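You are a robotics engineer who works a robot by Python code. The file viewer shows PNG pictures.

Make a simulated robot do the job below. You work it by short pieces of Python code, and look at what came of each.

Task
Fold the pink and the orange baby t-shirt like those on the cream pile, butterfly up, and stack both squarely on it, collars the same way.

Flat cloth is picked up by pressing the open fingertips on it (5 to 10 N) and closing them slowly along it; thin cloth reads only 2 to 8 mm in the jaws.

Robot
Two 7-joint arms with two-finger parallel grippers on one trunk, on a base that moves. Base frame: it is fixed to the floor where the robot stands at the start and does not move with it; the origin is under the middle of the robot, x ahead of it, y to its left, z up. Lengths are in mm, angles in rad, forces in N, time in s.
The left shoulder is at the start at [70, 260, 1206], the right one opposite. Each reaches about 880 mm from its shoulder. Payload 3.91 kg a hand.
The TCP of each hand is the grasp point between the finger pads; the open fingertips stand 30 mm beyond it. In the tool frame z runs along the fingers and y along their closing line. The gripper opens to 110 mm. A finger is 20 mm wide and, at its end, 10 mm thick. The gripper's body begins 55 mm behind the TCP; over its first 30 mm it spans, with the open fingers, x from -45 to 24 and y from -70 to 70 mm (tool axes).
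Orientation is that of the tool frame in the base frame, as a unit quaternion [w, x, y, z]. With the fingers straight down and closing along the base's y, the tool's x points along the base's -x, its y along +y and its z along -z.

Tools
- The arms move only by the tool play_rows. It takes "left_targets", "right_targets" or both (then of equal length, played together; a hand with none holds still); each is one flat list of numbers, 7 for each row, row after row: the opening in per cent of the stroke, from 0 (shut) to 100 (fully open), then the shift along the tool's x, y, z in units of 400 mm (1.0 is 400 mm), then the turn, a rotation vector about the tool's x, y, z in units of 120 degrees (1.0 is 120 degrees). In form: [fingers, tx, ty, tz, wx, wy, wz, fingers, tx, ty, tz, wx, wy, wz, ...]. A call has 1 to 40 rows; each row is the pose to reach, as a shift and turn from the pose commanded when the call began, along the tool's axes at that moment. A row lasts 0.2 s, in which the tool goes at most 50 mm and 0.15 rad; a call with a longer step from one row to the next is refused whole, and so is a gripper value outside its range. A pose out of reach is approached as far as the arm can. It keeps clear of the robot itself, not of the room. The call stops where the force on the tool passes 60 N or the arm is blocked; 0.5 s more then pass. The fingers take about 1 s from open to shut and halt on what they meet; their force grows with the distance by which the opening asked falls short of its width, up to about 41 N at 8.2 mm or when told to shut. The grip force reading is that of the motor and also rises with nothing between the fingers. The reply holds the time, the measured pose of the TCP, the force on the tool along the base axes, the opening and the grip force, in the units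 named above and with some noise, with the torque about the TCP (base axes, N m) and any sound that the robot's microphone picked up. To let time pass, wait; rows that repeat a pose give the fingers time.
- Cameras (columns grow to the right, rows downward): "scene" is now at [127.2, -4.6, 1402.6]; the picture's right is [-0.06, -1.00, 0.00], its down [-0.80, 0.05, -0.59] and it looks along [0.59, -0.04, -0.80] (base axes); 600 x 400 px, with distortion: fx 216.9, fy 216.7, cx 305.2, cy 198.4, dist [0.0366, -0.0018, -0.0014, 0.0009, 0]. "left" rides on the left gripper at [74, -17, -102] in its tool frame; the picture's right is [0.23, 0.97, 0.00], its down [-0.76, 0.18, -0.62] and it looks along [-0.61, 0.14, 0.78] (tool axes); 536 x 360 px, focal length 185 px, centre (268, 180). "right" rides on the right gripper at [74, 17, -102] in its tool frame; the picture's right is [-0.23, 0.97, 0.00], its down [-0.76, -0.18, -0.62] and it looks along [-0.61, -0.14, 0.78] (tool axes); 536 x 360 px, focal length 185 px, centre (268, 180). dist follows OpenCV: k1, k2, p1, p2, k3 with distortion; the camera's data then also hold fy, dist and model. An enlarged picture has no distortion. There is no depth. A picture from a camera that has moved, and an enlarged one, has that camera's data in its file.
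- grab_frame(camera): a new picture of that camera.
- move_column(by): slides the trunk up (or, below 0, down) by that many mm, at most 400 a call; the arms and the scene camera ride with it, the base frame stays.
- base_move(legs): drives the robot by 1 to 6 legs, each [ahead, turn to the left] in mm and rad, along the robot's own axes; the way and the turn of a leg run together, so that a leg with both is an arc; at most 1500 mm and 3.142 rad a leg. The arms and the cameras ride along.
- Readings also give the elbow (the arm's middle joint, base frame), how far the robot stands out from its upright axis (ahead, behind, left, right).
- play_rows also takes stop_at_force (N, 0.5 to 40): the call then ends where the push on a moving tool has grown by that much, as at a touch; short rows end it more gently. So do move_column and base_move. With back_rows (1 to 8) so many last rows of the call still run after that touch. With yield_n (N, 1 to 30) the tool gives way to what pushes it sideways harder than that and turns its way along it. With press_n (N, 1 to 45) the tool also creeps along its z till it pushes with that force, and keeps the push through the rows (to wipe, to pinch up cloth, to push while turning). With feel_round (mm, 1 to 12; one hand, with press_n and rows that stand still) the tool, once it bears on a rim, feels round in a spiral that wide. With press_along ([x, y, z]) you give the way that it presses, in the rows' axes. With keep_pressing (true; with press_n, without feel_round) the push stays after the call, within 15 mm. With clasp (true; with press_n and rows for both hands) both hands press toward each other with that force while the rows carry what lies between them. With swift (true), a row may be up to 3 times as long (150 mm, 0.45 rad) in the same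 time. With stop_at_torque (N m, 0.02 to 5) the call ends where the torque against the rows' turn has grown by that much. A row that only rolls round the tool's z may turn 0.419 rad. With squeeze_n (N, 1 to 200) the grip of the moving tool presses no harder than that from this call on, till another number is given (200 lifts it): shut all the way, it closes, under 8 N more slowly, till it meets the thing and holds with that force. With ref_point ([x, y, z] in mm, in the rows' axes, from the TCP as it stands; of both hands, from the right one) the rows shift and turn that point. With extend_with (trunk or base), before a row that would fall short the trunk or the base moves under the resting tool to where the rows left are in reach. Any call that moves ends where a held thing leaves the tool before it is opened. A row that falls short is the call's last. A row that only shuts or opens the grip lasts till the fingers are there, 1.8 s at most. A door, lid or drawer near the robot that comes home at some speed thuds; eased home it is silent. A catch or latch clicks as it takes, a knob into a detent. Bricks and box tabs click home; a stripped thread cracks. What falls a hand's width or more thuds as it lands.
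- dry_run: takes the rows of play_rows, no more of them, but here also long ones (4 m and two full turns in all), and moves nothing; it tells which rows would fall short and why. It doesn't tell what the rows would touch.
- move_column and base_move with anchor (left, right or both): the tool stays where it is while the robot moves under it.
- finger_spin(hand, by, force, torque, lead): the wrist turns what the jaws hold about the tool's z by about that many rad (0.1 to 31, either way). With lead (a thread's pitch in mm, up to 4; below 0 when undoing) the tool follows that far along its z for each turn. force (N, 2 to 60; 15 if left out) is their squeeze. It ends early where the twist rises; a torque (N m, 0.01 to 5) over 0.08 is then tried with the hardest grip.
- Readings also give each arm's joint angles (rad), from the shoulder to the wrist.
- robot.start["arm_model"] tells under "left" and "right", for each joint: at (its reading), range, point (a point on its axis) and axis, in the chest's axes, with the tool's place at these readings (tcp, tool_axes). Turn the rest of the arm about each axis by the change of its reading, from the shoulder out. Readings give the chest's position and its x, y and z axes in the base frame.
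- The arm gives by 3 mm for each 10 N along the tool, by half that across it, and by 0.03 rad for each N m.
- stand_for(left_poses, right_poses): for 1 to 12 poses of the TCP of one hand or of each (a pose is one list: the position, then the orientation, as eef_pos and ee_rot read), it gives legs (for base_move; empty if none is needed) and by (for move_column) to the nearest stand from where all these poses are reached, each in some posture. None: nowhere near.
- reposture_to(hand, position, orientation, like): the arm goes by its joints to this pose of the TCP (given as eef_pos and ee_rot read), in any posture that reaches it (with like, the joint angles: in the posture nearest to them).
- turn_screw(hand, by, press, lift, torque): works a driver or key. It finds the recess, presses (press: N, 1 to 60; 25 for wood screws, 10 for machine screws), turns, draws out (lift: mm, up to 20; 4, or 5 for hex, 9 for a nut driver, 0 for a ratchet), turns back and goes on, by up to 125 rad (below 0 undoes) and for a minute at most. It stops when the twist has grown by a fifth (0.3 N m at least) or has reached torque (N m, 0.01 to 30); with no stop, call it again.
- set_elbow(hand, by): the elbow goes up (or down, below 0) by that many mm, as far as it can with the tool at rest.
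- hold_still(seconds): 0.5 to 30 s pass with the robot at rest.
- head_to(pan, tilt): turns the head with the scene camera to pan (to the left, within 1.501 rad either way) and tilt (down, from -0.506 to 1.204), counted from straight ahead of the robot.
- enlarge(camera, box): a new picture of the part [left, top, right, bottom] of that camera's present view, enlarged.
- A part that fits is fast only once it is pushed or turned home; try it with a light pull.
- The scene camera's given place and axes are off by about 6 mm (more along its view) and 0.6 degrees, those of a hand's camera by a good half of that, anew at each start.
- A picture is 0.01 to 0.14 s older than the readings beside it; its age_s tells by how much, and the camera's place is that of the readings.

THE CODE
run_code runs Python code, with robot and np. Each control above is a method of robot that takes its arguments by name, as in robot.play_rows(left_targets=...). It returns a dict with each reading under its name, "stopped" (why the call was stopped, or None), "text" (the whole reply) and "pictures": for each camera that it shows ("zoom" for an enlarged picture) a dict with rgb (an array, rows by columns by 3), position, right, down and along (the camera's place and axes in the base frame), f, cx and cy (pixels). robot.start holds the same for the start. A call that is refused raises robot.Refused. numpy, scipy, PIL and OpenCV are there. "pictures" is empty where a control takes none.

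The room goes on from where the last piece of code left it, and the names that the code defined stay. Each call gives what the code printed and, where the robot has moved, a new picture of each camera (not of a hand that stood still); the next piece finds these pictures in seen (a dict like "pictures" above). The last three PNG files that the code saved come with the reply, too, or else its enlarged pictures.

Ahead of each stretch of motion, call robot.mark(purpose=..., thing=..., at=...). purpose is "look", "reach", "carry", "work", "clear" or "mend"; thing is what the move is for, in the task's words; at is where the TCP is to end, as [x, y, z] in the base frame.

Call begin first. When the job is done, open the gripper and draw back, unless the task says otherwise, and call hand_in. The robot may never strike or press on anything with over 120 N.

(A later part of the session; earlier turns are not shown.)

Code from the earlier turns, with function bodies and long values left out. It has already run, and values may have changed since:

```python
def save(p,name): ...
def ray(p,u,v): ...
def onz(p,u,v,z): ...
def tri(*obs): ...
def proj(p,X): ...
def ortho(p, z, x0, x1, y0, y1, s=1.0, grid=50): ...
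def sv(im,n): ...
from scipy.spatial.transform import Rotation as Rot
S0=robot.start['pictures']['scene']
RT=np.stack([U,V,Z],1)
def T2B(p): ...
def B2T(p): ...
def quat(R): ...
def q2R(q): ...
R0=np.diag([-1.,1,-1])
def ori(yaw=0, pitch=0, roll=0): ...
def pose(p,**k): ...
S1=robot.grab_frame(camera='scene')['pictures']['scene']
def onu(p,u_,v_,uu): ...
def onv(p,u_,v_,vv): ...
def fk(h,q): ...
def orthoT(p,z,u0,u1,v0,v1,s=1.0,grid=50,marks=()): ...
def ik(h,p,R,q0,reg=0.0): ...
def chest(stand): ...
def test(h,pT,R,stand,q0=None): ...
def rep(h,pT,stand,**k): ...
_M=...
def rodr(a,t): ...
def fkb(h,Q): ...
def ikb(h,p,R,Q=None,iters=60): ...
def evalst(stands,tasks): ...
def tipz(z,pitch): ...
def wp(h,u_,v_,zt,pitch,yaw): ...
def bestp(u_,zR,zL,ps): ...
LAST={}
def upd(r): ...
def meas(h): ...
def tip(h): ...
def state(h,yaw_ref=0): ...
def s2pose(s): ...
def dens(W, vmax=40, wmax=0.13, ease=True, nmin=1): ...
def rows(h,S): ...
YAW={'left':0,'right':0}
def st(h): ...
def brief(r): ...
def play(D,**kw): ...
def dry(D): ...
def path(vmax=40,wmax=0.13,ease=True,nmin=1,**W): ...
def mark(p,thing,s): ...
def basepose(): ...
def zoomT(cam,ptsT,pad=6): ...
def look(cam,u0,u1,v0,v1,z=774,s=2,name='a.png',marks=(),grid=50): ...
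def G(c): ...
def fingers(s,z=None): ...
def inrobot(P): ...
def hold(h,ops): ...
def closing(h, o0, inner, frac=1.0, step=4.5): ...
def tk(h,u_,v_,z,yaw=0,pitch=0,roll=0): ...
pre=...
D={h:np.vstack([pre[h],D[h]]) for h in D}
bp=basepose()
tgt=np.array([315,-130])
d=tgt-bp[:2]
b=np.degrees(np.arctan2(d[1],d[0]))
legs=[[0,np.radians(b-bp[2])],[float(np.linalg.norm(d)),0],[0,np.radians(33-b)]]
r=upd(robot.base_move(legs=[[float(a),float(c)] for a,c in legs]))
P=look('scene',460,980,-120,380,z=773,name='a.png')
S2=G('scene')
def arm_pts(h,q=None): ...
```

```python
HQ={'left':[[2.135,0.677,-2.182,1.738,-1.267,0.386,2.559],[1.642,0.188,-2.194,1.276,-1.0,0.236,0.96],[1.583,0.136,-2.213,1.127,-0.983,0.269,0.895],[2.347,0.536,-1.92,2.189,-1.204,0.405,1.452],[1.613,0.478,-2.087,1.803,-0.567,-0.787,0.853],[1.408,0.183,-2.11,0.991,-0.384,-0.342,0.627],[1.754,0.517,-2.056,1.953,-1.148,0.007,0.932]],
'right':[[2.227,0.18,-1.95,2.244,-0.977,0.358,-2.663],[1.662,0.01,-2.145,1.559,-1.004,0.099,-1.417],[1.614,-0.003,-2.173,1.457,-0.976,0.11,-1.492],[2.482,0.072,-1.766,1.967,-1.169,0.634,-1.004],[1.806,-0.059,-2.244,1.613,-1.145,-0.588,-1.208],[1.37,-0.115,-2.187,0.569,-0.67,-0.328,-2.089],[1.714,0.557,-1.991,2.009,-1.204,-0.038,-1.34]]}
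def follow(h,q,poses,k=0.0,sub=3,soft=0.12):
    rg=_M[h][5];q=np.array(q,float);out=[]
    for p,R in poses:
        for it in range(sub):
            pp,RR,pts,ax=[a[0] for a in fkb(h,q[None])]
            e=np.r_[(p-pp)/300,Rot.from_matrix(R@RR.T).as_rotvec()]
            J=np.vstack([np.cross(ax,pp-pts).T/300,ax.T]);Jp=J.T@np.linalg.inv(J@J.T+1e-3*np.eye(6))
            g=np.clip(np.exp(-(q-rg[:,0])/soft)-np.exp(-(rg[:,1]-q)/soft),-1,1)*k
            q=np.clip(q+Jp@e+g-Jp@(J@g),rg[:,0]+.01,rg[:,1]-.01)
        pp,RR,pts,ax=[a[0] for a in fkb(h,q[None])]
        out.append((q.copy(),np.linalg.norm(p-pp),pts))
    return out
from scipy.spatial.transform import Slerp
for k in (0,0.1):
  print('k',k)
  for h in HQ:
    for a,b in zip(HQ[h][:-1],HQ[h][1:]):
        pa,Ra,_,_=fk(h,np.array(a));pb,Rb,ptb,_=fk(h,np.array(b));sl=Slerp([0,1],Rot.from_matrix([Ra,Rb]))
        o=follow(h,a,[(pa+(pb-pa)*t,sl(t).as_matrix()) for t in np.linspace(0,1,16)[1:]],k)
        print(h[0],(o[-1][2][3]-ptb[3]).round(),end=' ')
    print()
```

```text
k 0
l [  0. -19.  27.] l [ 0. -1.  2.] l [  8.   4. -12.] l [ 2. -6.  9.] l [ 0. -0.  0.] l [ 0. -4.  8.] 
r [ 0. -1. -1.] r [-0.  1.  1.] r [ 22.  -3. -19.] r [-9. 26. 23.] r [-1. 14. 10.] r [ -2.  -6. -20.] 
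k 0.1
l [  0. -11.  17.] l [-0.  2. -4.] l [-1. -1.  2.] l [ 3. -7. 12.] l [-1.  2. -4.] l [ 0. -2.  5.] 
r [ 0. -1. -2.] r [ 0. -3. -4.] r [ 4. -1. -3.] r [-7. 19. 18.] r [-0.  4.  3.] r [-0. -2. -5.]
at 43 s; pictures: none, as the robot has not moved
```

```python
def segd(P,a,b):
    a=np.array(a,float);b=np.array(b,float);t=np.clip((P-a)@(b-a)/((b-a)@(b-a)),0,1);return np.linalg.norm(P-a-t[:,None]*(b-a),axis=1)
def boxd(P,lo,hi): return np.linalg.norm(np.maximum(0,np.maximum(np.array(lo)-P,P-np.array(hi))),axis=1)
BR=[(783,1385),(835,1354),(888,1314),(935,1268),(970,1222),(972,1195)]
def spheres(pts,p,R):
    S=[];
    for t in (.3,.55,.8): S.append((*(pts[1]+(pts[3]-pts[1])*t),60,0))
    S.append((*pts[3],72,1))
    for t in (.35,.65): S.append((*(pts[3]+(pts[4]-pts[3])*t),45,2))
    S.append((*pts[4],60,3));S.append((*pts[5],55,4));S.append((*pts[6],45,5))
    for y in(-38,0,38): S.append((*(p+R@[-10,y,-85]),35,6))
    S.append((*(p+R@[78,0,-112]),30,7))
    return np.array(S)
NM=['upper','elbow','fore','j5','j6','flange','body','cam']
def room(S):
    P=S[:,:3];d={'wall':978-P[:,0],'shelf':boxd(P,[725,-830,1390],[990,372,1520]),'tall':boxd(P,[470,-1400,0],[1000,-832,1800]),'table':boxd(P,[482,-828,700],[980,374,781])}
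    d['bracket']=np.min([segd(P,[a[0],v,a[1]],[b[0],v,b[1]])-6 for v in(242,-230,-702) for a,b in zip(BR[:-1],BR[1:])],axis=0)
    k=min(d,key=lambda k:(d[k]-S[:,3]).min());i=(d[k]-S[:,3]).argmin();return (d[k]-S[:,3])[i],k+'/'+NM[int(S[i,4])]
def cur_chest(): return np.array(LAST['chest position'],float),np.array(LAST['chest axes']).T
def sim(D,ch=None,q=None,label='',show=True):
    c,Rc=cur_chest() if ch is None else ch;q=dict(q or {h:LAST[h+'_joint angles'] for h in('left','right')});SS={};txt=label
    n=len(list(D.values())[0])
    for h in('left','right'):
        if h in D:
            o=follow(h,q[h],[(Rc.T@(p-c),Rc.T@R) for p,R in map(s2pose,D[h])],0.1)
        else: o=[(np.array(q[h]),0,None)]*n
        Q=np.array([a[0] for a in o]);pp,RR,pts,_=fkb(h,Q)
        SS[h]=[spheres((pts[i]@Rc.T+c)@RT,RT.T@(Rc@pp[i]+c),RT.T@Rc@RR[i]) for i in range(n)]
        rm=[room(S) for S in SS[h]];i=int(np.argmin([a[0] for a in rm]));rg=_M[h][5];mg=np.minimum(Q-rg[:,0],rg[:,1]-Q);j=np.unravel_index(mg.argmin(),mg.shape)
        txt+=' | %s err %.0f J%d %.2f@%d room %.0f %s@%d'%(h[0],max(a[1] for a in o),j[1]+1,mg.min(),j[0],rm[i][0],rm[i][1],i);q[h]=Q[-1]
    ds=[]
    for a,b in zip(SS['left'],SS['right']):
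        dd=np.linalg.norm(a[:,None,:3]-b[None,:,:3],axis=2)-a[:,None,3]-b[None,:,3];k=np.unravel_index(dd.argmin(),dd.shape);ds.append((dd.min(),NM[int(a[k[0],4])]+'-'+NM[int(b[k[1],4])]))
    i=int(np.argmin([a[0] for a in ds]));txt+=' | arms %.0f %s@%d'%(*ds[i],i)
    if show: print(txt)
    return q
def lin(W,step=35):
    out={h:[] for h in W};n=len(list(W.values())[0])
    for i in range(n-1):
        k=int(max(max(np.linalg.norm(np.subtract(W[h][i+1][:3],W[h][i][:3]))/step,np.abs(np.subtract(W[h][i+1][3:6],W[h][i][3:6])).max()/10) for h in W))+1
        for h in W: out[h]+=list(np.linspace(np.array(W[h][i],float),np.array(W[h][i+1],float),k+1)[1:])
    return {h:np.array(out[h]) for h in W}
def q_at(ch,q):  # present hand states when the arms keep joints q at chest ch
    out={}
    for h in q:
        p,R,_,_=fk(h,np.array(q[h]));p=ch[1]@p+ch[0];R=ch[1]@R;a=Rot.from_matrix(RT.T@R@R0.T).as_euler('XYZ',degrees=True)
        out[h]=np.r_[B2T(p+30*R[:,2]),a[2],-a[1],a[0],30]
    return out
sim({'right':np.array([st('right')])},label='now')
for stand in [(312,-129,33.6,1206),(312,-129,33.6,1126),(312,-129,33.6,1066),(312,-129,26,1126),(250,20,18,1156)]:
    print(stand);ch=chest(stand);q={h:LAST[h+'_joint angles'] for h in('left','right')};s=q_at(ch,q)
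    q=sim(lin({'left':[s['left'],[850,275,830,-90,0,0,30],[850,275,782,-90,0,0,30]],'right':[s['right'],[885,50,830,-90,0,0,30],[885,50,782,-90,0,0,30]]}),ch,q,'reach')
    q=sim(lin({'left':[[850,275,782,-90,0,0,0],[800,275,830,-90,25,0,0],[760,275,800,-90,50,0,0]],'right':[[885,50,782,-90,0,0,0],[795,50,900,-90,25,0,0],[690,50,805,-90,50,0,0]]}),ch,q,'far')
    q=sim(lin({'left':[[760,275,800,-90,50,0,0],[700,280,850,-90,20,0,0],[620,285,830,-90,0,0,0],[620,285,782,-90,0,0,0],[660,285,830,-90,-15,0,0],[705,285,800,-90,-35,0,0]],'right':[[690,50,805,-90,50,0,0],[620,60,860,-90,20,0,0],[540,75,830,-90,0,0,0],[540,75,782,-90,0,0,0],[650,70,890,-90,-10,0,0],[760,60,810,-90,-20,0,0]]}),ch,q,'near')
```

```text
now | l err 0 J5 0.32@0 room 160 table/body@0 | r err 0 J5 0.27@0 room -18 bracket/elbow@0 | arms 283 body-cam@0
(312, -129, 33.6, 1206)
reach | l err 70 J3 0.01@7 room 43 wall/body@9 | r err 0 J5 0.27@0 room -22 bracket/elbow@1 | arms 28 body-cam@9
far | l err 0 J2 0.22@0 room 29 table/body@9 | r err 94 J2 0.01@7 room 18 table/body@9 | arms 64 j6-cam@5
near | l err 210 J3 0.01@16 room 56 table/body@0 | r err 68 J2 0.01@0 room 41 bracket/elbow@16 | arms -33 body-cam@17
(312, -129, 33.6, 1126)
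reach | l err 0 J3 0.01@9 room 55 wall/body@8 | r err 0 J5 0.26@0 room 12 bracket/elbow@1 | arms 60 j5-j5@7
far | l err 0 J5 0.25@0 room 29 table/body@9 | r err 73 J2 0.01@7 room 26 shelf/elbow@4 | arms 64 j6-cam@5
near | l err 178 J3 0.01@16 room 56 table/body@0 | r err 54 J2 0.01@0 room 44 bracket/elbow@16 | arms -45 body-cam@17
(312, -129, 33.6, 1066)
reach | l err 0 J3 0.05@8 room 32 table/body@0 | r err 0 J5 0.24@8 room 18 wall/elbow@0 | arms 57 j5-j5@8
far | l err 0 J5 0.21@0 room 29 table/body@9 | r err 59 J2 0.01@8 room 36 shelf/elbow@4 | arms 64 j6-cam@5
near | l err 169 J3 0.01@16 room 56 table/body@0 | r err 39 J2 0.01@0 room 50 bracket/elbow@15 | arms -43 body-cam@17
(312, -129, 26, 1126)
reach | l err 0 J5 0.30@6 room 55 wall/body@7 | r err 0 J5 0.26@0 room 20 wall/body@6 | arms 75 body-cam@8
far | l err 0 J5 0.38@0 room 29 table/body@9 | r err 99 J2 0.01@7 room 35 shelf/elbow@4 | arms 64 j6-cam@5
near | l err 91 J3 0.01@17 room 56 table/body@0 | r err 78 J2 0.01@0 room 58 shelf/elbow@3 | arms 1 j5-j6@17
(250, 20, 18, 1156)
reach | l err 0 J2 0.22@8 room 55 wall/body@7 | r err 0 J5 0.27@0 room 20 wall/body@6 | arms 74 j5-j5@6
far | l err 0 J5 0.35@0 room 29 table/body@9 | r err 75 J2 0.01@8 room 23 table/body@9 | arms 64 j6-cam@5
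near | l err 79 J3 0.01@17 room 56 table/body@0 | r err 39 J2 0.01@0 room 36 shelf/elbow@3 | arms 20 flange-cam@17
at 43 s; pictures: none, as the robot has not moved
```

```python
def seq(stand,h2,h3):
    print(stand,h2,h3);ch=chest(stand);q={h:LAST[h+'_joint angles'] for h in('left','right')};s=q_at(ch,q)
    L=[s['left'],[850,275,830,-90,0,0,30],[850,275,782,-90,0,0,30]];R=[s['right'],[880,50,830,-90,0,0,30],[880,50,782,-90,0,0,30]]
    q=sim(lin({'left':L,'right':R}),ch,q,'reach')
    L=[L[-1],[800,275,830,-90,20,0,0],[760,275,800,-90,40,0,0]];R=[R[-1],[795,50,880,-90,15,5,0],[680,50,805,-90,20,10,0]]
    q=sim(lin({'left':L,'right':R}),ch,q,'far  ')
    L=[L[-1],[700,280,850,-90,20,0,0],[620,285,830,-90,0,0,0],[620,285,782,-90,0,0,0],[660,285,830,-90,-5,0,0],[705,285,800,-90,-15,0,0]];R=[R[-1],[620,60,860,-90,10,5,0],[540,75,830,-90,0,0,0],[540,75,782,-90,0,0,0],[650,70,880,-90,-5,5,0],[760,60,810,-90,-10,10,0]]
    q=sim(lin({'left':L,'right':R}),ch,q,'near ')
    ch=chest((stand[0],stand[1],h2,stand[3]));s=q_at(ch,q)
    L=[s['left'],[680,290,850,-30,10,0,0],[680,280,785,0,15,0,0],[680,240,865,0,15,0,0],[678,150,900,0,15,0,0]];R=[s['right'],[800,170,850,-150,-5,0,0],[785,280,785,-180,-5,0,0],[785,240,865,-180,-5,0,0],[783,150,900,-180,-5,0,0]]
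    q=sim(lin({'left':L,'right':R}),ch,q,'half1')
    ch=chest((stand[0],stand[1],h3,stand[3]));s=q_at(ch,q)
    L=[s['left'],[672,30,870,0,15,0,0],[670,-10,810,0,15,0,0]];R=[s['right'],[777,30,870,-180,-5,0,0],[775,-10,810,-180,-5,0,0]]
    q=sim(lin({'left':L,'right':R}),ch,q,'half2')
seq((312,-129,33.6,1106),42,28)
seq((312,-129,33.6,1106),33.6,33.6)
seq((312,-129,27,1106),40,25)
seq((250,20,18,1106),25,12)
seq((250,20,18,1156),25,12)
```

```text
(312, -129, 33.6, 1106) 42 28
reach | l err 0 J3 0.04@9 room 55 wall/body@8 | r err 0 J5 0.26@0 room 17 bracket/elbow@2 | arms 59 j5-j5@7
far   | l err 0 J5 0.21@0 room 48 table/body@7 | r err 0 J5 0.23@7 room 29 bracket/elbow@3 | arms 78 flange-cam@0
near  | l err 0 J5 0.17@5 room 76 table/body@0 | r err 0 J2 0.12@7 room 26 bracket/elbow@16 | arms 67 body-cam@7
half1 | l err 0 J5 0.23@0 room 83 table/body@10 | r err 0 J2 0.19@10 room 35 wall/elbow@0 | arms 39 j5-j5@10
half2 | l err 0 J7 0.01@15 room 104 table/body@37 | r err 121 J7 0.01@13 room 15 bracket/elbow@0 | arms -49 j5-j5@28
(312, -129, 33.6, 1106) 33.6 33.6
reach | l err 0 J3 0.04@9 room 55 wall/body@8 | r err 0 J5 0.26@0 room 17 bracket/elbow@2 | arms 59 j5-j5@7
far   | l err 0 J5 0.21@0 room 48 table/body@7 | r err 0 J5 0.23@7 room 29 bracket/elbow@3 | arms 78 flange-cam@0
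near  | l err 0 J5 0.17@5 room 76 table/body@0 | r err 0 J2 0.12@7 room 26 bracket/elbow@16 | arms 67 body-cam@7
half1 | l err 0 J7 0.10@15 room 83 table/body@9 | r err 67 J3 0.01@9 room 13 wall/cam@9 | arms 26 j5-j5@11
half2 | l err 0 J7 0.01@1 room 105 table/body@6 | r err 0 J5 0.26@0 room 10 bracket/elbow@3 | arms 47 body-body@6
(312, -129, 27, 1106) 40 25
reach | l err 0 J5 0.28@6 room 55 wall/body@7 | r err 0 J5 0.26@6 room 25 wall/body@6 | arms 72 j5-j5@6
far   | l err 0 J5 0.35@0 room 48 table/body@7 | r err 0 J2 0.18@7 room 35 bracket/elbow@3 | arms 78 flange-cam@0
near  | l err 0 J5 0.26@16 room 76 table/body@0 | r err 0 J2 0.05@7 room 45 bracket/elbow@15 | arms 67 body-cam@7
half1 | l err 0 J7 0.21@17 room 83 table/body@11 | r err 0 J2 0.09@11 room 57 wall/elbow@0 | arms 32 j5-j5@11
half2 | l err 0 J7 0.01@12 room 104 table/body@37 | r err 144 J7 0.01@14 room 24 bracket/elbow@0 | arms -63 j5-j5@28
(250, 20, 18, 1106) 25 12
reach | l err 0 J2 0.24@9 room 55 wall/body@8 | r err 0 J5 0.26@0 room 25 wall/body@7 | arms 70 j5-j5@7
far   | l err 0 J5 0.32@0 room 48 table/body@7 | r err 0 J4 0.11@7 room 54 wall/body@0 | arms 78 flange-cam@0
near  | l err 0 J5 0.31@16 room 76 table/body@0 | r err 0 J4 0.09@1 room 42 shelf/elbow@2 | arms 67 body-cam@5
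half1 | l err 0 J7 0.01@14 room 83 table/body@10 | r err 0 J2 0.19@10 room 68 wall/cam@7 | arms 33 j5-j5@10
half2 | l err 4 J7 0.01@0 room 104 table/body@37 | r err 163 J7 0.01@15 room 66 wall/cam@0 | arms -61 fore-j5@30
(250, 20, 18, 1156) 25 12
reach | l err 0 J2 0.22@8 room 55 wall/body@7 | r err 0 J5 0.27@0 room 25 wall/body@6 | arms 74 j5-j5@6
far   | l err 0 J5 0.34@0 room 48 table/body@7 | r err 0 J4 0.19@7 room 52 bracket/elbow@3 | arms 78 flange-cam@0
near  | l err 0 J5 0.29@5 room 76 table/body@0 | r err 0 J4 0.12@2 room 46 shelf/elbow@2 | arms 67 body-cam@5
half1 | l err 0 J7 0.01@14 room 83 table/body@10 | r err 0 J2 0.16@10 room 68 wall/cam@7 | arms 30 j5-j5@10
half2 | l err 6 J7 0.01@0 room 103 shelf/elbow@1 | r err 187 J7 0.01@16 room 64 bracket/elbow@31 | arms -69 fore-j5@30
at 43 s; pictures: none, as the robot has not moved
```

```python
mark('reach','pink t-shirt',st('right'))
r=upd(robot.move_column(by=-100,anchor='both'));brief(r)
sim({'right':np.array([st('right')])},label='now')
Ps=robot.enlarge(camera='scene',box=[310,215,375,260])['pictures']['zoom']
P=look('scene',780,940,-30,140,z=785,s=5,name='a.png');save(P,'b.png')
D=path(left=[[848,270,815,-90,0,0,32]],right=[[865,50,845,-90,0,0,50]])
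sim(D);dry(D)
```

```text
t 45.4 stopped: None
l [589.5 318.4 861.  -83.1  -0.2  -0.2  30.4] F [0.1, 0.2, 0.0] grip 0.0 elbow [ 400.  445. 1222.] q [1.958, 0.543, -1.974, 2.021, -1.253, 0.216, 0.979]
r [825.5 -59.2 860.3 -78.1  -0.2  -0.   31.2] F [0.1, 0.1, 0.3] grip 0.2 elbow [ 881. -284. 1209.] q [1.92, 0.578, -1.904, 2.073, -1.311, 0.192, -1.292]
now | l err 0 J5 0.21@0 room 160 table/body@0 | r err 0 J5 0.18@0 room 15 bracket/elbow@0 | arms 283 body-cam@0
 | l err 0 J2 0.12@8 room 57 wall/body@8 | r err 0 J5 0.18@0 room 2 bracket/elbow@3 | arms 53 j5-cam@8
9 rows: every row is in reach
at 45 s; pictures: scene, a.png, b.png
```

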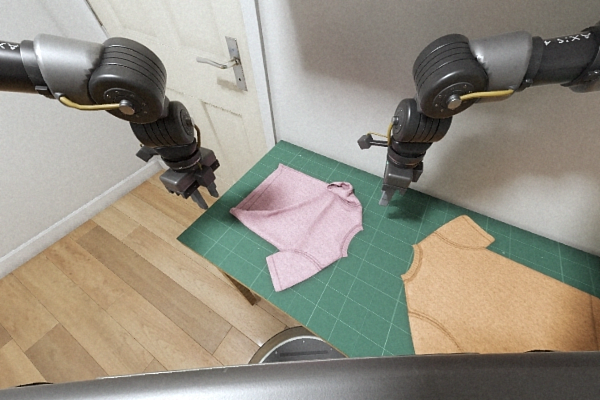

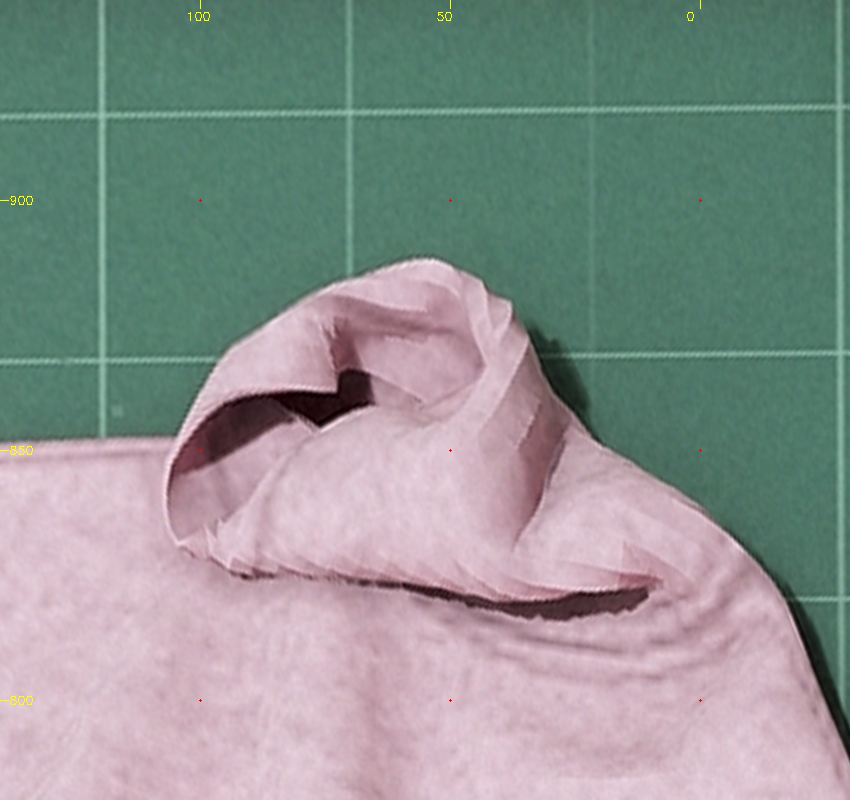

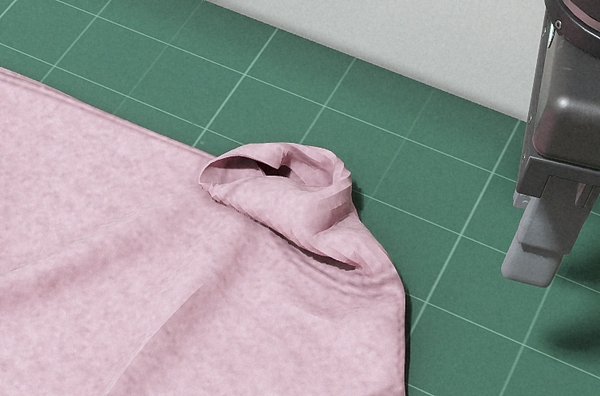

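```python
mark('reach','pink t-shirt',[865,50,835])
r=upd(robot.base_move(legs=[[0,-0.105]]));YAW['left']=-89;YAW['right']=-84;brief(r);print(basepose())
hL=[848,268,812,-90,0,0,32];hR=[858,55,832,-90,0,0,50]
D=path(left=[[740,268,840,-90,0,0,32],hL],right=[[845,-30,835,-88,0,0,42],hR])
sim(D);d=dry(D)
```

```text
t 46.7 stopped: None
l [634.8 286.1 860.2 -89.   -0.3  -0.1  30.4] F [-0.1, 0.2, 0.2] grip 0.0 elbow [ 459.  433. 1221.] q [1.955, 0.543, -1.974, 2.023, -1.251, 0.213, 0.979]
r [ 830.1 -113.9  859.7  -84.1   -0.2    0.    31.2] F [0.4, -0.1, 0.1] grip 0.0 elbow [ 862. -341. 1209.] q [1.918, 0.578, -1.904, 2.075, -1.311, 0.19, -1.29]
[ 313.15 -129.12   27.73]
 | l err 0 J5 0.23@0 room 57 wall/body@7 | r err 0 J5 0.19@0 room 25 bracket/elbow@3 | arms 60 flange-cam@7
8 rows: every row is in reach
at 47 s; pictures: scene, right, left
```

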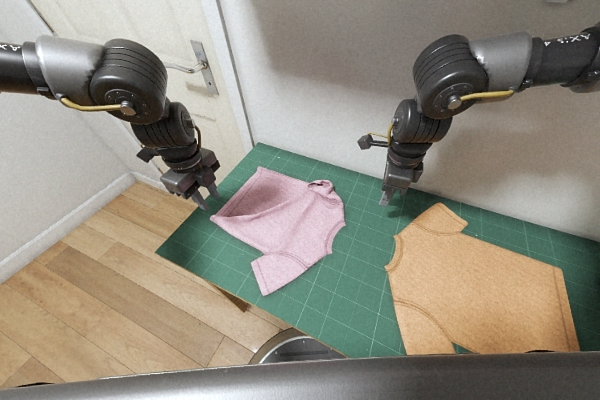

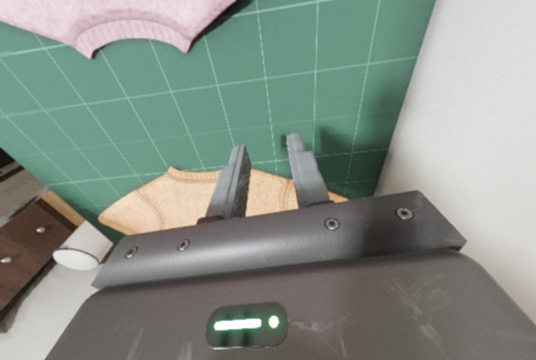

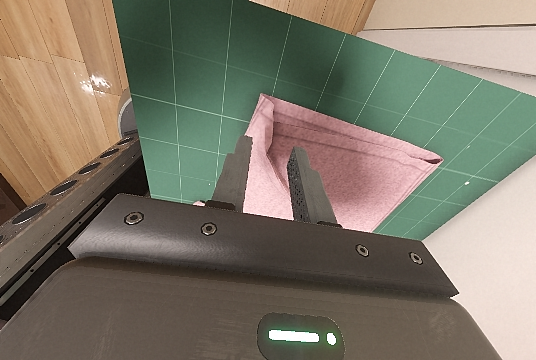

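```python
Pn=robot.enlarge(camera='left',box=[230,70,460,220])['pictures']['zoom'];save(Pn,'c.png')
hR=[858,15,832,-90,0,0,44]
D=path(left=[[740,268,840,-90,0,0,32],hL],right=[[845,-45,838,-88,0,0,38],hR])
mark('reach','pink t-shirt',hR);r=play(D)
pl=G('left');pr=G('right')
sv(orthoT(pl,783,760,930,200,340,4,marks=fingers(hL)),'a.png')
Pr=robot.enlarge(camera='right',box=[170,10,370,160])['pictures']['zoom'];save(Pr,'b.png')
```

```text
t 48.9 stopped: None
l [847.8 268.3 812.  -89.8   0.2  -0.   30.4] F [0.0, 0.4, 0.0] grip 0.0 elbow [ 606.  272. 1157.] q [1.754, -0.037, -2.166, 0.878, -1.201, 0.518, 0.478]
r [857.8  15.9 832.1 -90.    0.1  -0.2  45.2] F [0.3, -0.1, 0.2] grip 0.0 elbow [ 846. -211. 1200.] q [1.861, 0.23, -2.0, 1.606, -1.204, 0.269, -1.295]
  > left joints allow a turn about the tool's z of: [3.84, -2.618]
  > right joints allow a turn about the tool's z of: [4.363, -1.92]
at 49 s; pictures: scene, right, left, c.png, a.png, b.png
```

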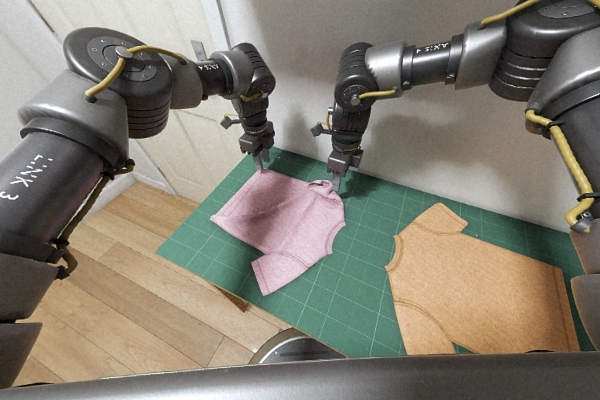

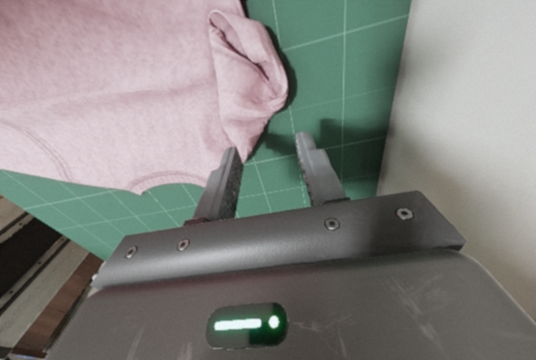

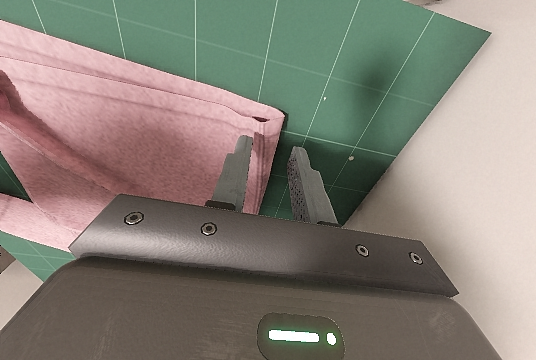

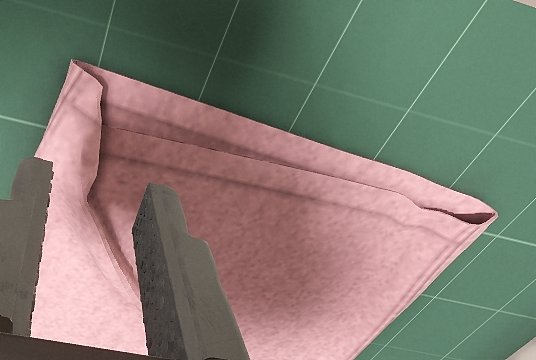

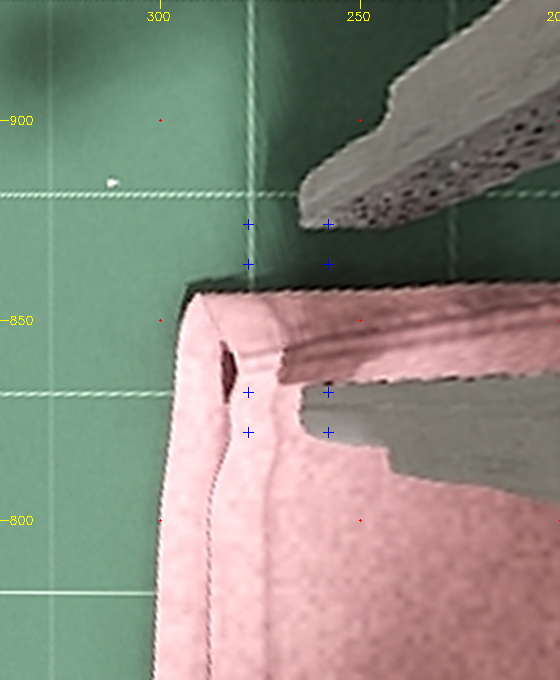

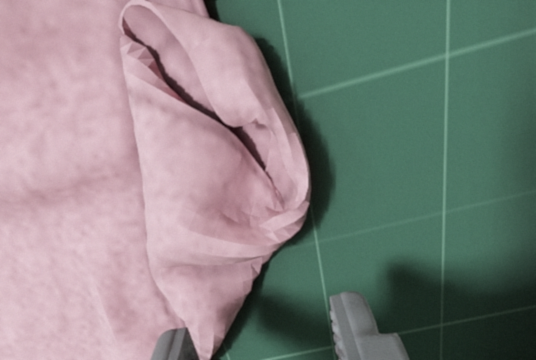

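```python
Pr=robot.enlarge(camera='right',box=[185,0,315,170])['pictures']['zoom']
sv(orthoT(Pr,795,800,920,-10,130,6,grid=10),'a.png')
Ps=zoomT('scene',[[a,b,z] for a in(815,895) for b in(0,115) for z in(772,800)],2);save(Ps,'b.png')
print(B2T(Pr['position']),B2T(Ps['position']))
for uv in [(491,32),(440,100),(380,180)]: print(B2T(onz(pl,*uv,781)))
for uv in [(410,5),(392,100),(378,190)]: print(B2T(onz(pr,*uv,781)))
sv(np.hstack([orthoT(pl,781,800,1020,180,400,2.5),orthoT(pr,781,800,1020,-60,160,2.5)]),'c.png')
```

```text
[874.66  90.1  963.2 ] [ 429.94  -73.09 1303.5 ]
[978.18 377.67 781.  ]
[979.41 332.49 781.  ]
[981.79 245.44 781.  ]
[977.34  80.91 781.  ]
[976.53  14.42 781.  ]
[ 979.03 -102.4   781.  ]
at 49 s; pictures: a.png, b.png, c.png
```

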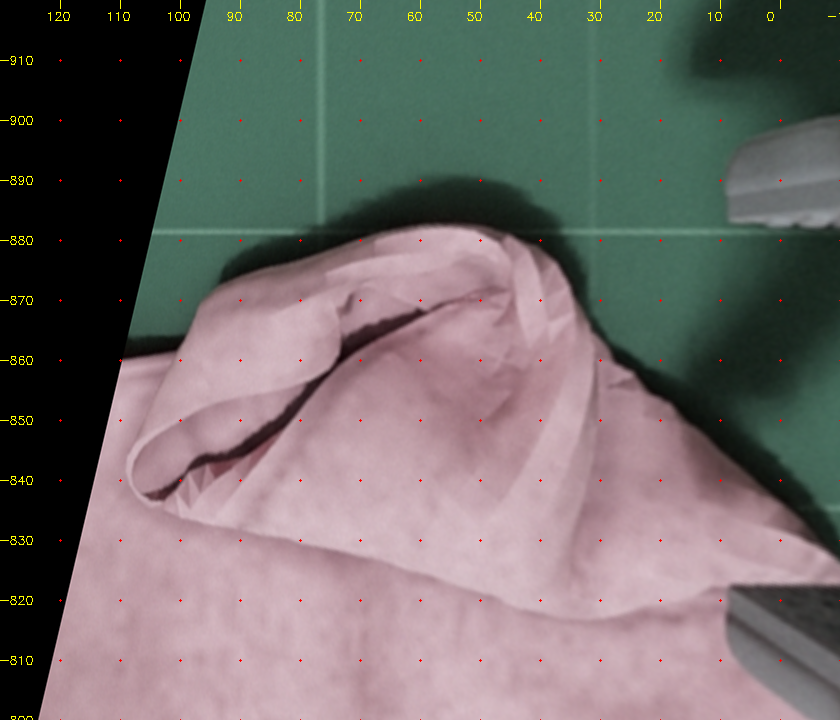

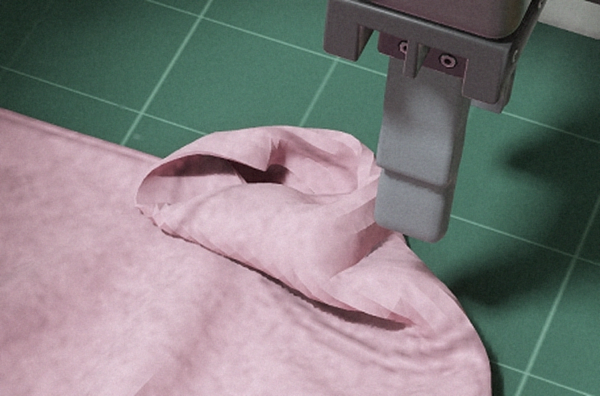

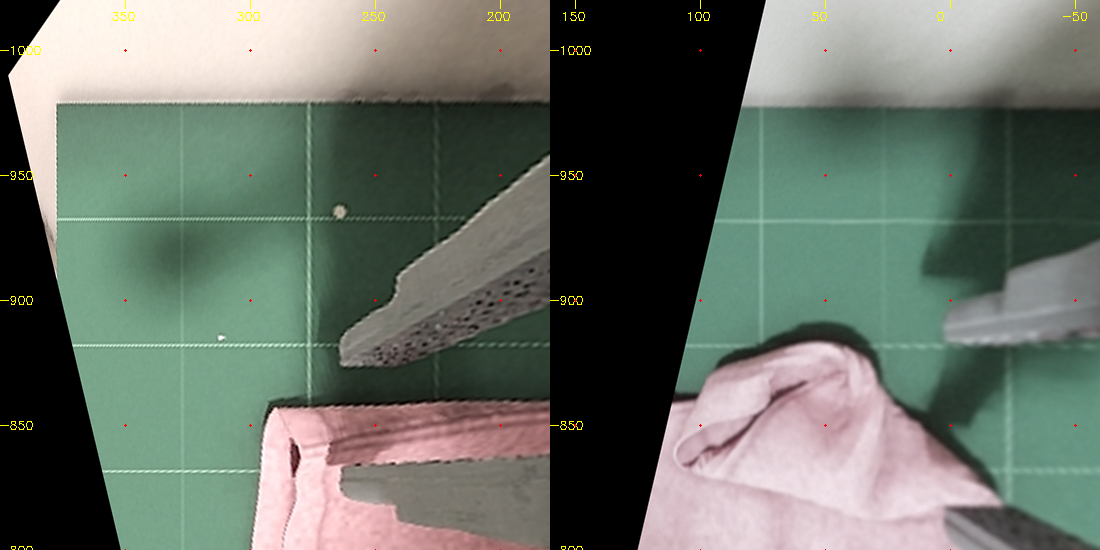

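```python
D=path(right=[[846,46,822,-90,0,0,0],[844,50,787,-90,0,0,0]],vmax=18)
D['right'][:,6]=np.linspace(25,0,len(D['right'])).clip(0)*(np.arange(len(D['right']))<2)
sim(D)
mark('mend','pink t-shirt sleeve',[888,63,783]);r=play(D)
s0=st('right');S=[s0.copy() for i in range(3)]+[s0+np.array([44,13,0,0,0,0,0])*t for t in np.linspace(0,1,7)[1:]]
S=np.array(S);S[:,6]=0
r=play({'right':S},press_n=3)
save(robot.enlarge(camera='right',box=[170,30,390,190])['pictures']['zoom'],'a.png')
save(zoomT('scene',[[a,b,z] for a in(780,960) for b in(-40,140) for z in(772,800)],2),'b.png')
```

```text
| l err 0 J5 0.27@0 room 57 wall/body@0 | r err 0 J5 0.27@0 room 37 bracket/elbow@0 | arms 65 body-cam@5
t 50.6 stopped: None
l [847.9 268.5 812.1 -89.8   0.1   0.1  30.4] F [-0.1, 0.4, 0.1] grip 0.1 elbow [ 606.  273. 1157.] q [1.754, -0.037, -2.166, 0.878, -1.201, 0.517, 0.48]
r [843.8  49.8 786.8 -90.   -0.1   0.2   0. ] F [0.0, -0.1, 0.5] grip 31.0 elbow [ 839. -175. 1165.] q [1.765, 0.138, -2.014, 1.508, -1.162, 0.218, -1.286]
  > right joints allow a turn about the tool's z of: [4.363, -1.92]
t 52.8 stopped: None
l [847.7 268.6 812.3 -89.8   0.2   0.1  30.4] F [-0.1, 0.4, 0.1] grip 0.0 elbow [ 606.  273. 1157.] q [1.754, -0.037, -2.166, 0.878, -1.201, 0.517, 0.48]
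r [887.2  62.4 783.1 -90.   -0.3   0.2   0. ] F [-1.2, -1.0, 2.9] grip 30.4 elbow [ 834. -159. 1158.] q [1.749, 0.091, -2.07, 1.281, -1.148, 0.309, -1.447]
  > right joints allow a turn about the tool's z of: [4.538, -1.745]
at 53 s; pictures: scene, right, a.png, b.png
```

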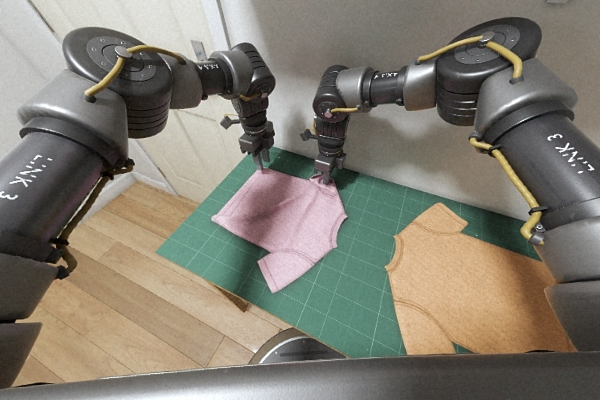

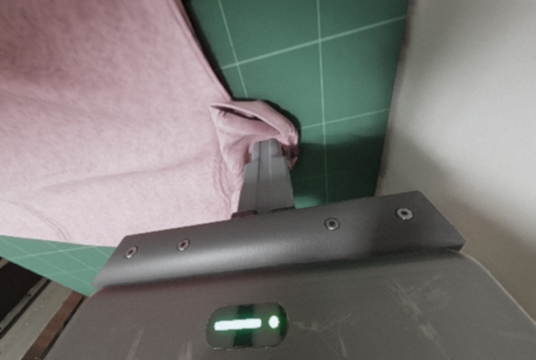

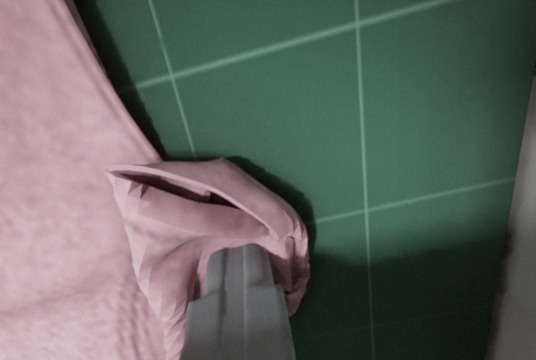

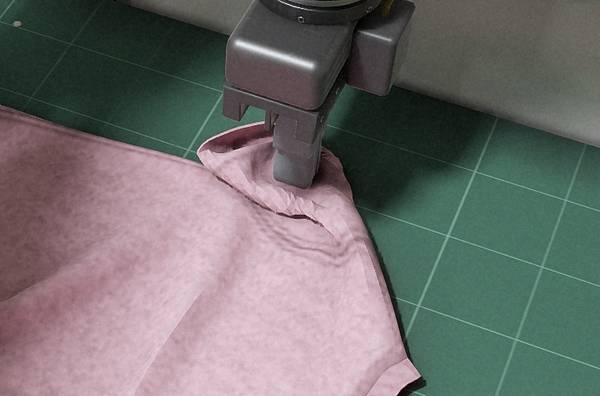

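```python
P=look('scene',460,980,-120,380,z=773,name='a.png')
save(zoomT('scene',[[a,b,z] for a in(840,930) for b in(10,130) for z in(772,800)],2),'b.png')
pl=G('left');sv(orthoT(pl,783,760,930,200,340,4,marks=fingers(hL)),'c.png')
```

```text
at 53 s; pictures: a.png, b.png, c.png
```

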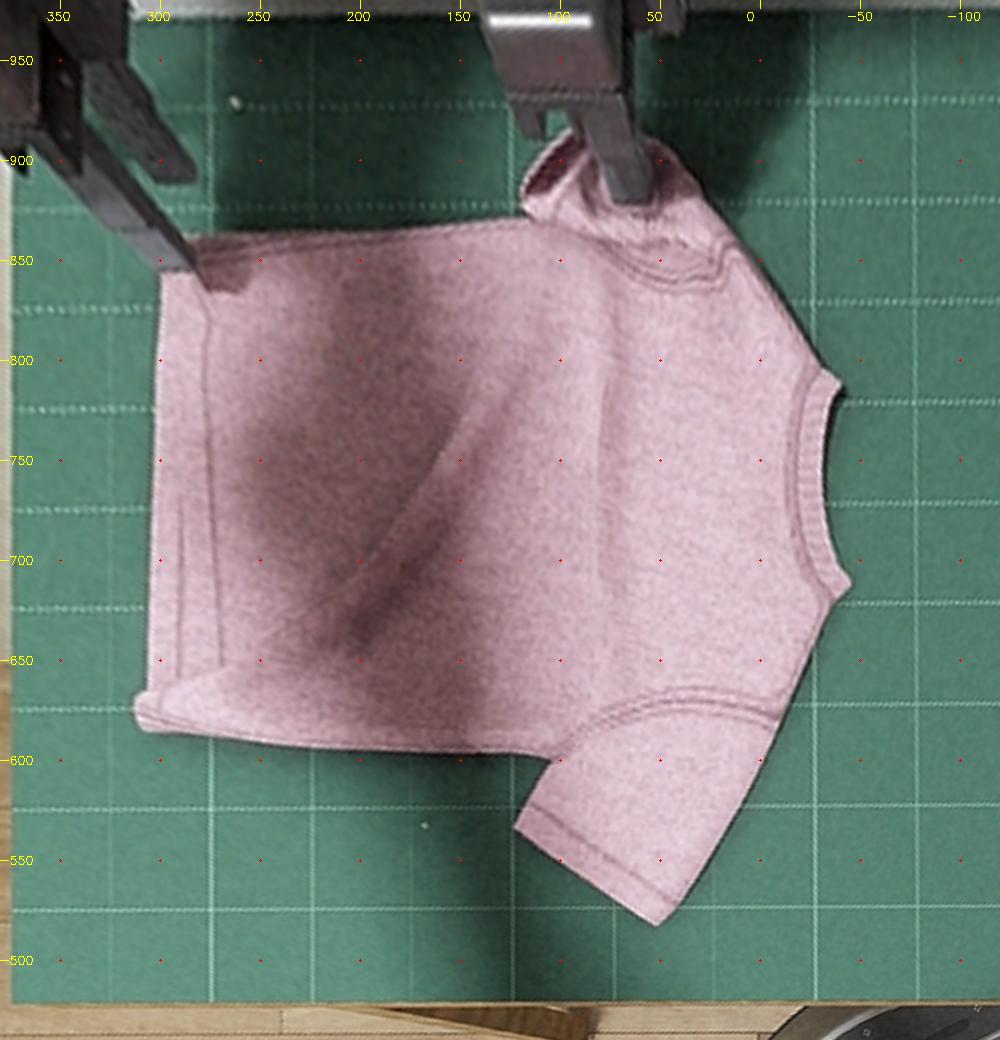

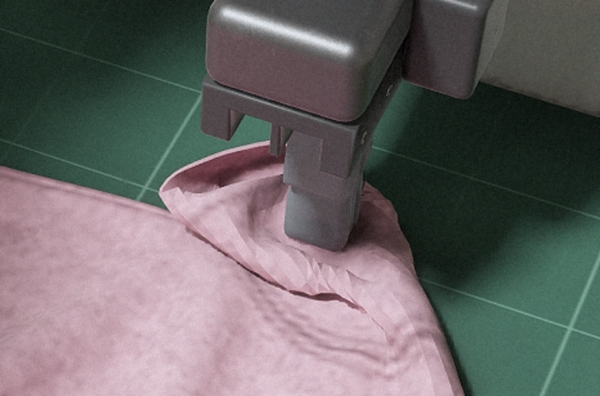

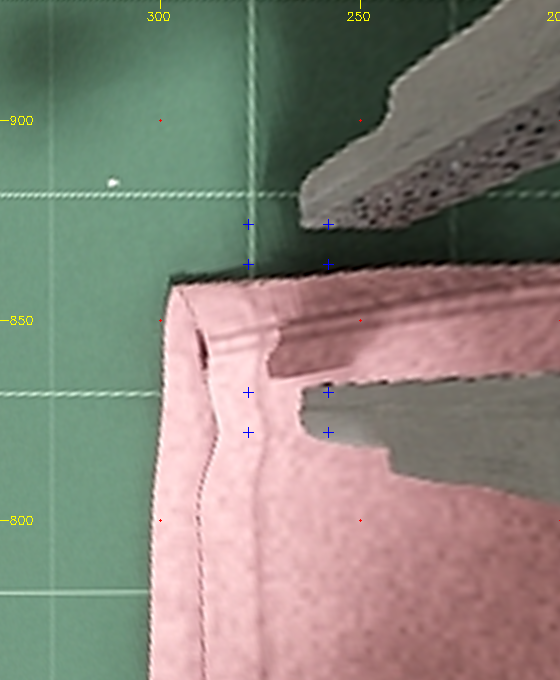

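```python
D=path(right=[[887,61,805,-90,0,0,4],[882,40,828,-90,0,0,36]],vmax=20)
mark('reach','pink t-shirt sleeve',D['right'][-1]);r=play(D)
Pr=robot.enlarge(camera='right',box=[185,10,335,180])['pictures']['zoom']
sv(orthoT(Pr,795,830,960,0,140,6,grid=10),'a.png')
Ps=zoomT('scene',[[a,b,z] for a in(840,930) for b in(10,130) for z in(772,800)],2);save(Ps,'b.png')
```

```text
t 54.5 stopped: None
l [847.8 268.4 812.2 -89.8   0.1   0.1  30.4] F [0.0, 0.1, 0.0] grip 0.1 elbow [ 606.  273. 1157.] q [1.754, -0.037, -2.166, 0.878, -1.201, 0.517, 0.48]
r [882.   40.2 827.9 -90.1   0.    0.2  35.6] F [0.4, 0.1, 0.4] grip 0.0 elbow [ 839. -187. 1191.] q [1.836, 0.166, -2.021, 1.424, -1.203, 0.316, -1.401]
  > right joints allow a turn about the tool's z of: [4.363, -1.745]
at 55 s; pictures: scene, right, a.png, b.png
```

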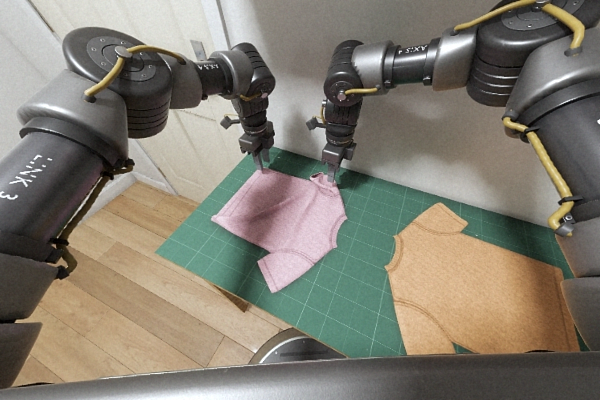

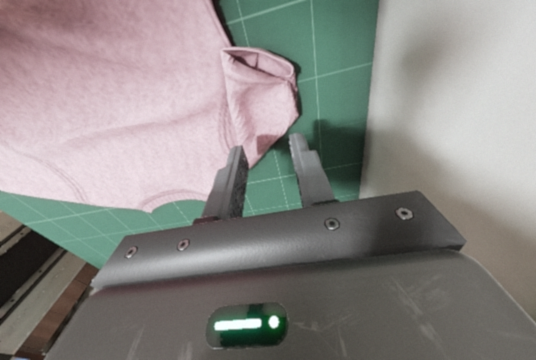

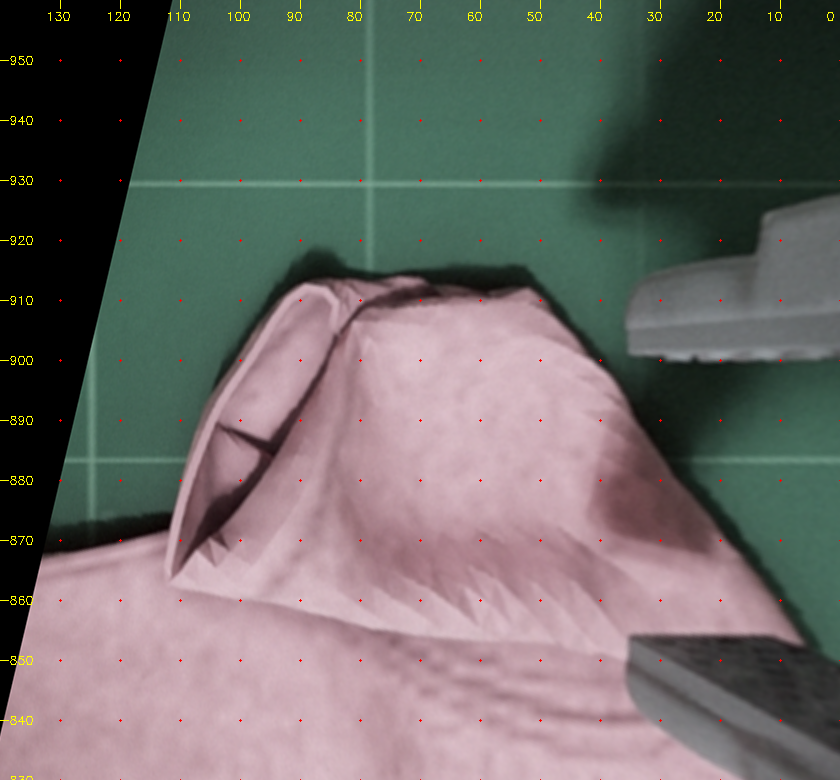

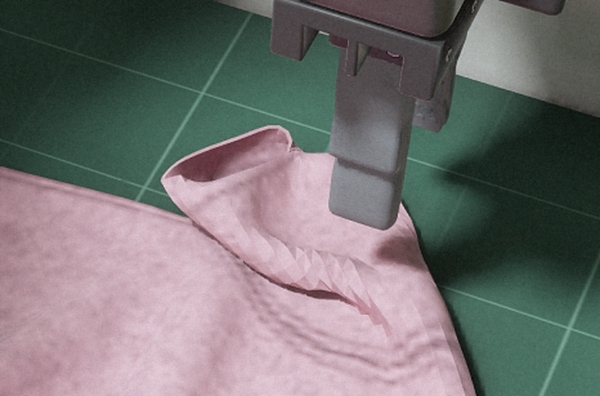

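```python
def pinch(g,inner,frac=1.0,still=4,press=7,step=6.0,zt=785.0,pre=None):
    W={h:(list(pre[h]) if pre else [])+[[*g[h][:2],zt+12,*g[h][3:]],[*g[h][:2],zt,*g[h][3:]]] for h in g}
    D=path(vmax=25,**W);sim(D);play(D)
    R_={h:hold(h,[g[h][6]]*still)+closing(h,g[h][6],inner[h],frac,step) for h in g}
    n=max(len(x) for x in R_.values())
    for h in R_:
        while len(R_[h])<n: R_[h]=R_[h][:7]+R_[h]
    r=upd(robot.play_rows(**{h+'_targets':R_[h] for h in R_},press_n=press));brief(r);return r
def handzoom(box=(180,70,370,197)):
    sv(np.hstack([robot.enlarge(camera=c,box=list(box))['pictures']['zoom']['rgb'] for c in('left','right')]).astype(np.uint8),'h.png')
g={'left':[850,272,0,-90,-1.5,0,33],'right':[900,65,0,-90,-1.5,0,36]}
mark('reach','pink t-shirt',[900,65,782])
r=pinch(g,{'left':[-1,0,0],'right':[-1,0,0]},pre={'left':[[850,271,806,-90,-1,0,33]],'right':[[898,62,818,-90,-1,0,36]]})
handzoom()
```

```text
| l err 0 J5 0.27@0 room 52 wall/body@3 | r err 0 J5 0.27@0 room 2 wall/body@3 | arms 54 j5-j5@3
t 56.0 stopped: None
l [850.  272.3 784.8 -90.3  -1.4  -0.1  33.4] F [0.1, 0.2, 0.2] grip 0.0 elbow [ 614.  256. 1132.] q [1.695, -0.091, -2.241, 0.754, -1.183, 0.583, 0.421]
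r [900.7  65.  784.9 -90.1  -1.1  -0.5  35.6] F [0.2, -0.1, 0.5] grip 0.0 elbow [ 830. -150. 1155.] q [1.744, 0.063, -2.091, 1.182, -1.162, 0.367, -1.513]
  > left joints allow a turn about the tool's z of: [3.665, -2.793]
  > right joints allow a turn about the tool's z of: [4.712, -1.745]
t 58.7 stopped: None
l [836.7 271.5 781.9 -90.4  -1.    0.3   2.8] F [3.2, 1.1, 7.3] grip 20.7 elbow [ 605.  279. 1138.] q [1.705, -0.019, -2.164, 0.897, -1.185, 0.473, 0.476]
r [885.7  65.2 782.4 -90.   -1.   -0.2   3.6] F [3.1, 0.7, 6.5] grip 40.5 elbow [ 831. -153. 1155.] q [1.742, 0.075, -2.068, 1.248, -1.162, 0.328, -1.466]
  > left joints allow a turn about the tool's z of: [3.84, -2.793]
  > right joints allow a turn about the tool's z of: [4.538, -1.745]
at 59 s; pictures: scene, right, left, h.png
```

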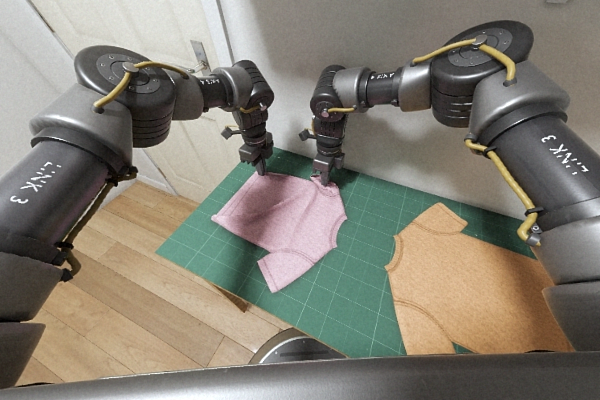

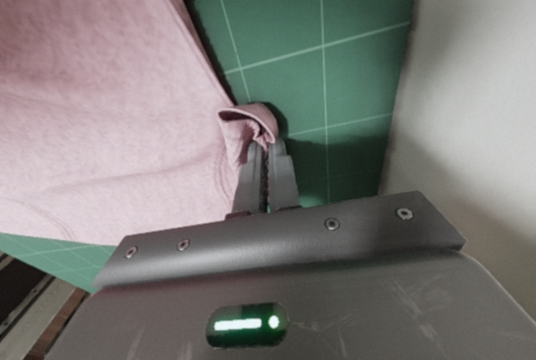

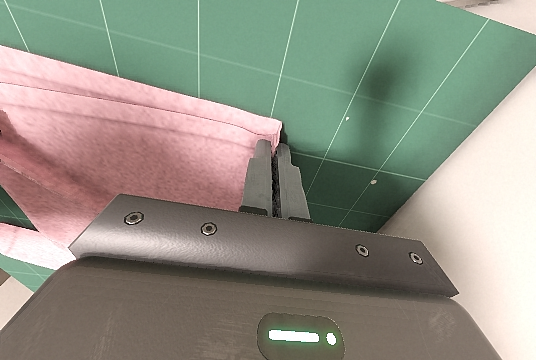

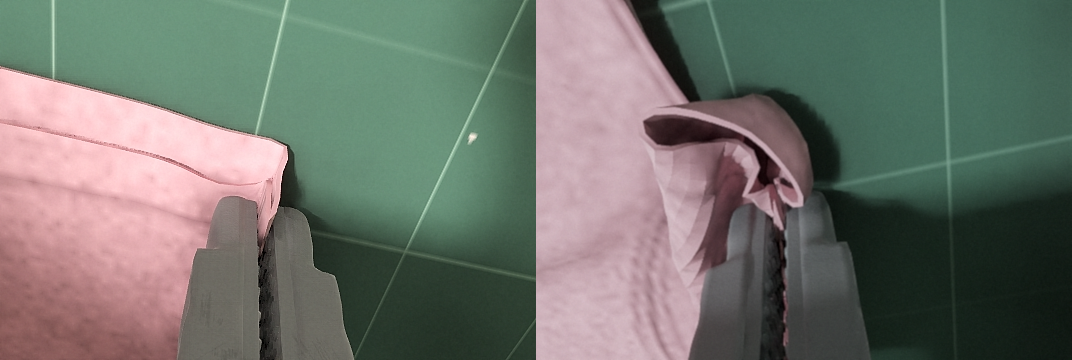

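```python
D=path(vmax=22,left=[[830,271,803,-90,6,0,0],[806,270,818,-90,18,0,0],[784,269,811,-90,28,0,0],[772,268,798,-90,35,0,0]],
 right=[[868,64,826,-90,4,2,0],[815,62,852,-90,12,5,0],[768,60,834,-90,20,8,0],[741,58,802,-90,25,10,0]])
for h in D: D[h][:,6]=0
sim(D);d=dry(D)
if 'every row' in d['text']:
    mark('work','pink t-shirt',D['right'][-1]);r=play(D)
    P=look('scene',460,980,-120,380,z=773,name='a.png');save(P,'b.png')
```

```text
| l err 0 J5 0.29@0 room 54 table/body@11 | r err 0 J5 0.24@10 room 20 wall/body@0 | arms 58 body-cam@0
12 rows: every row is in reach
t 61.5 stopped: None
l [770.1 268.7 795.  -90.   34.2  -0.2   2.4] F [-1.8, -0.4, -1.0] grip 19.9 elbow [ 469.  448. 1126.] q [1.669, 0.567, -1.957, 1.958, -0.812, -0.49, 0.771]
r [739.3  58.  799.6 -90.3  24.5   9.9   3.6] F [0.3, 0.1, 0.4] grip 40.5 elbow [ 772.  -87. 1211.] q [1.904, -0.157, -2.094, 2.08, -1.223, -0.314, -0.415]
  > left joints allow a turn about the tool's z of: [3.84, -2.269]
  > right joints allow a turn about the tool's z of: [3.316, -2.618]
at 62 s; pictures: scene, right, left, a.png, b.png
```

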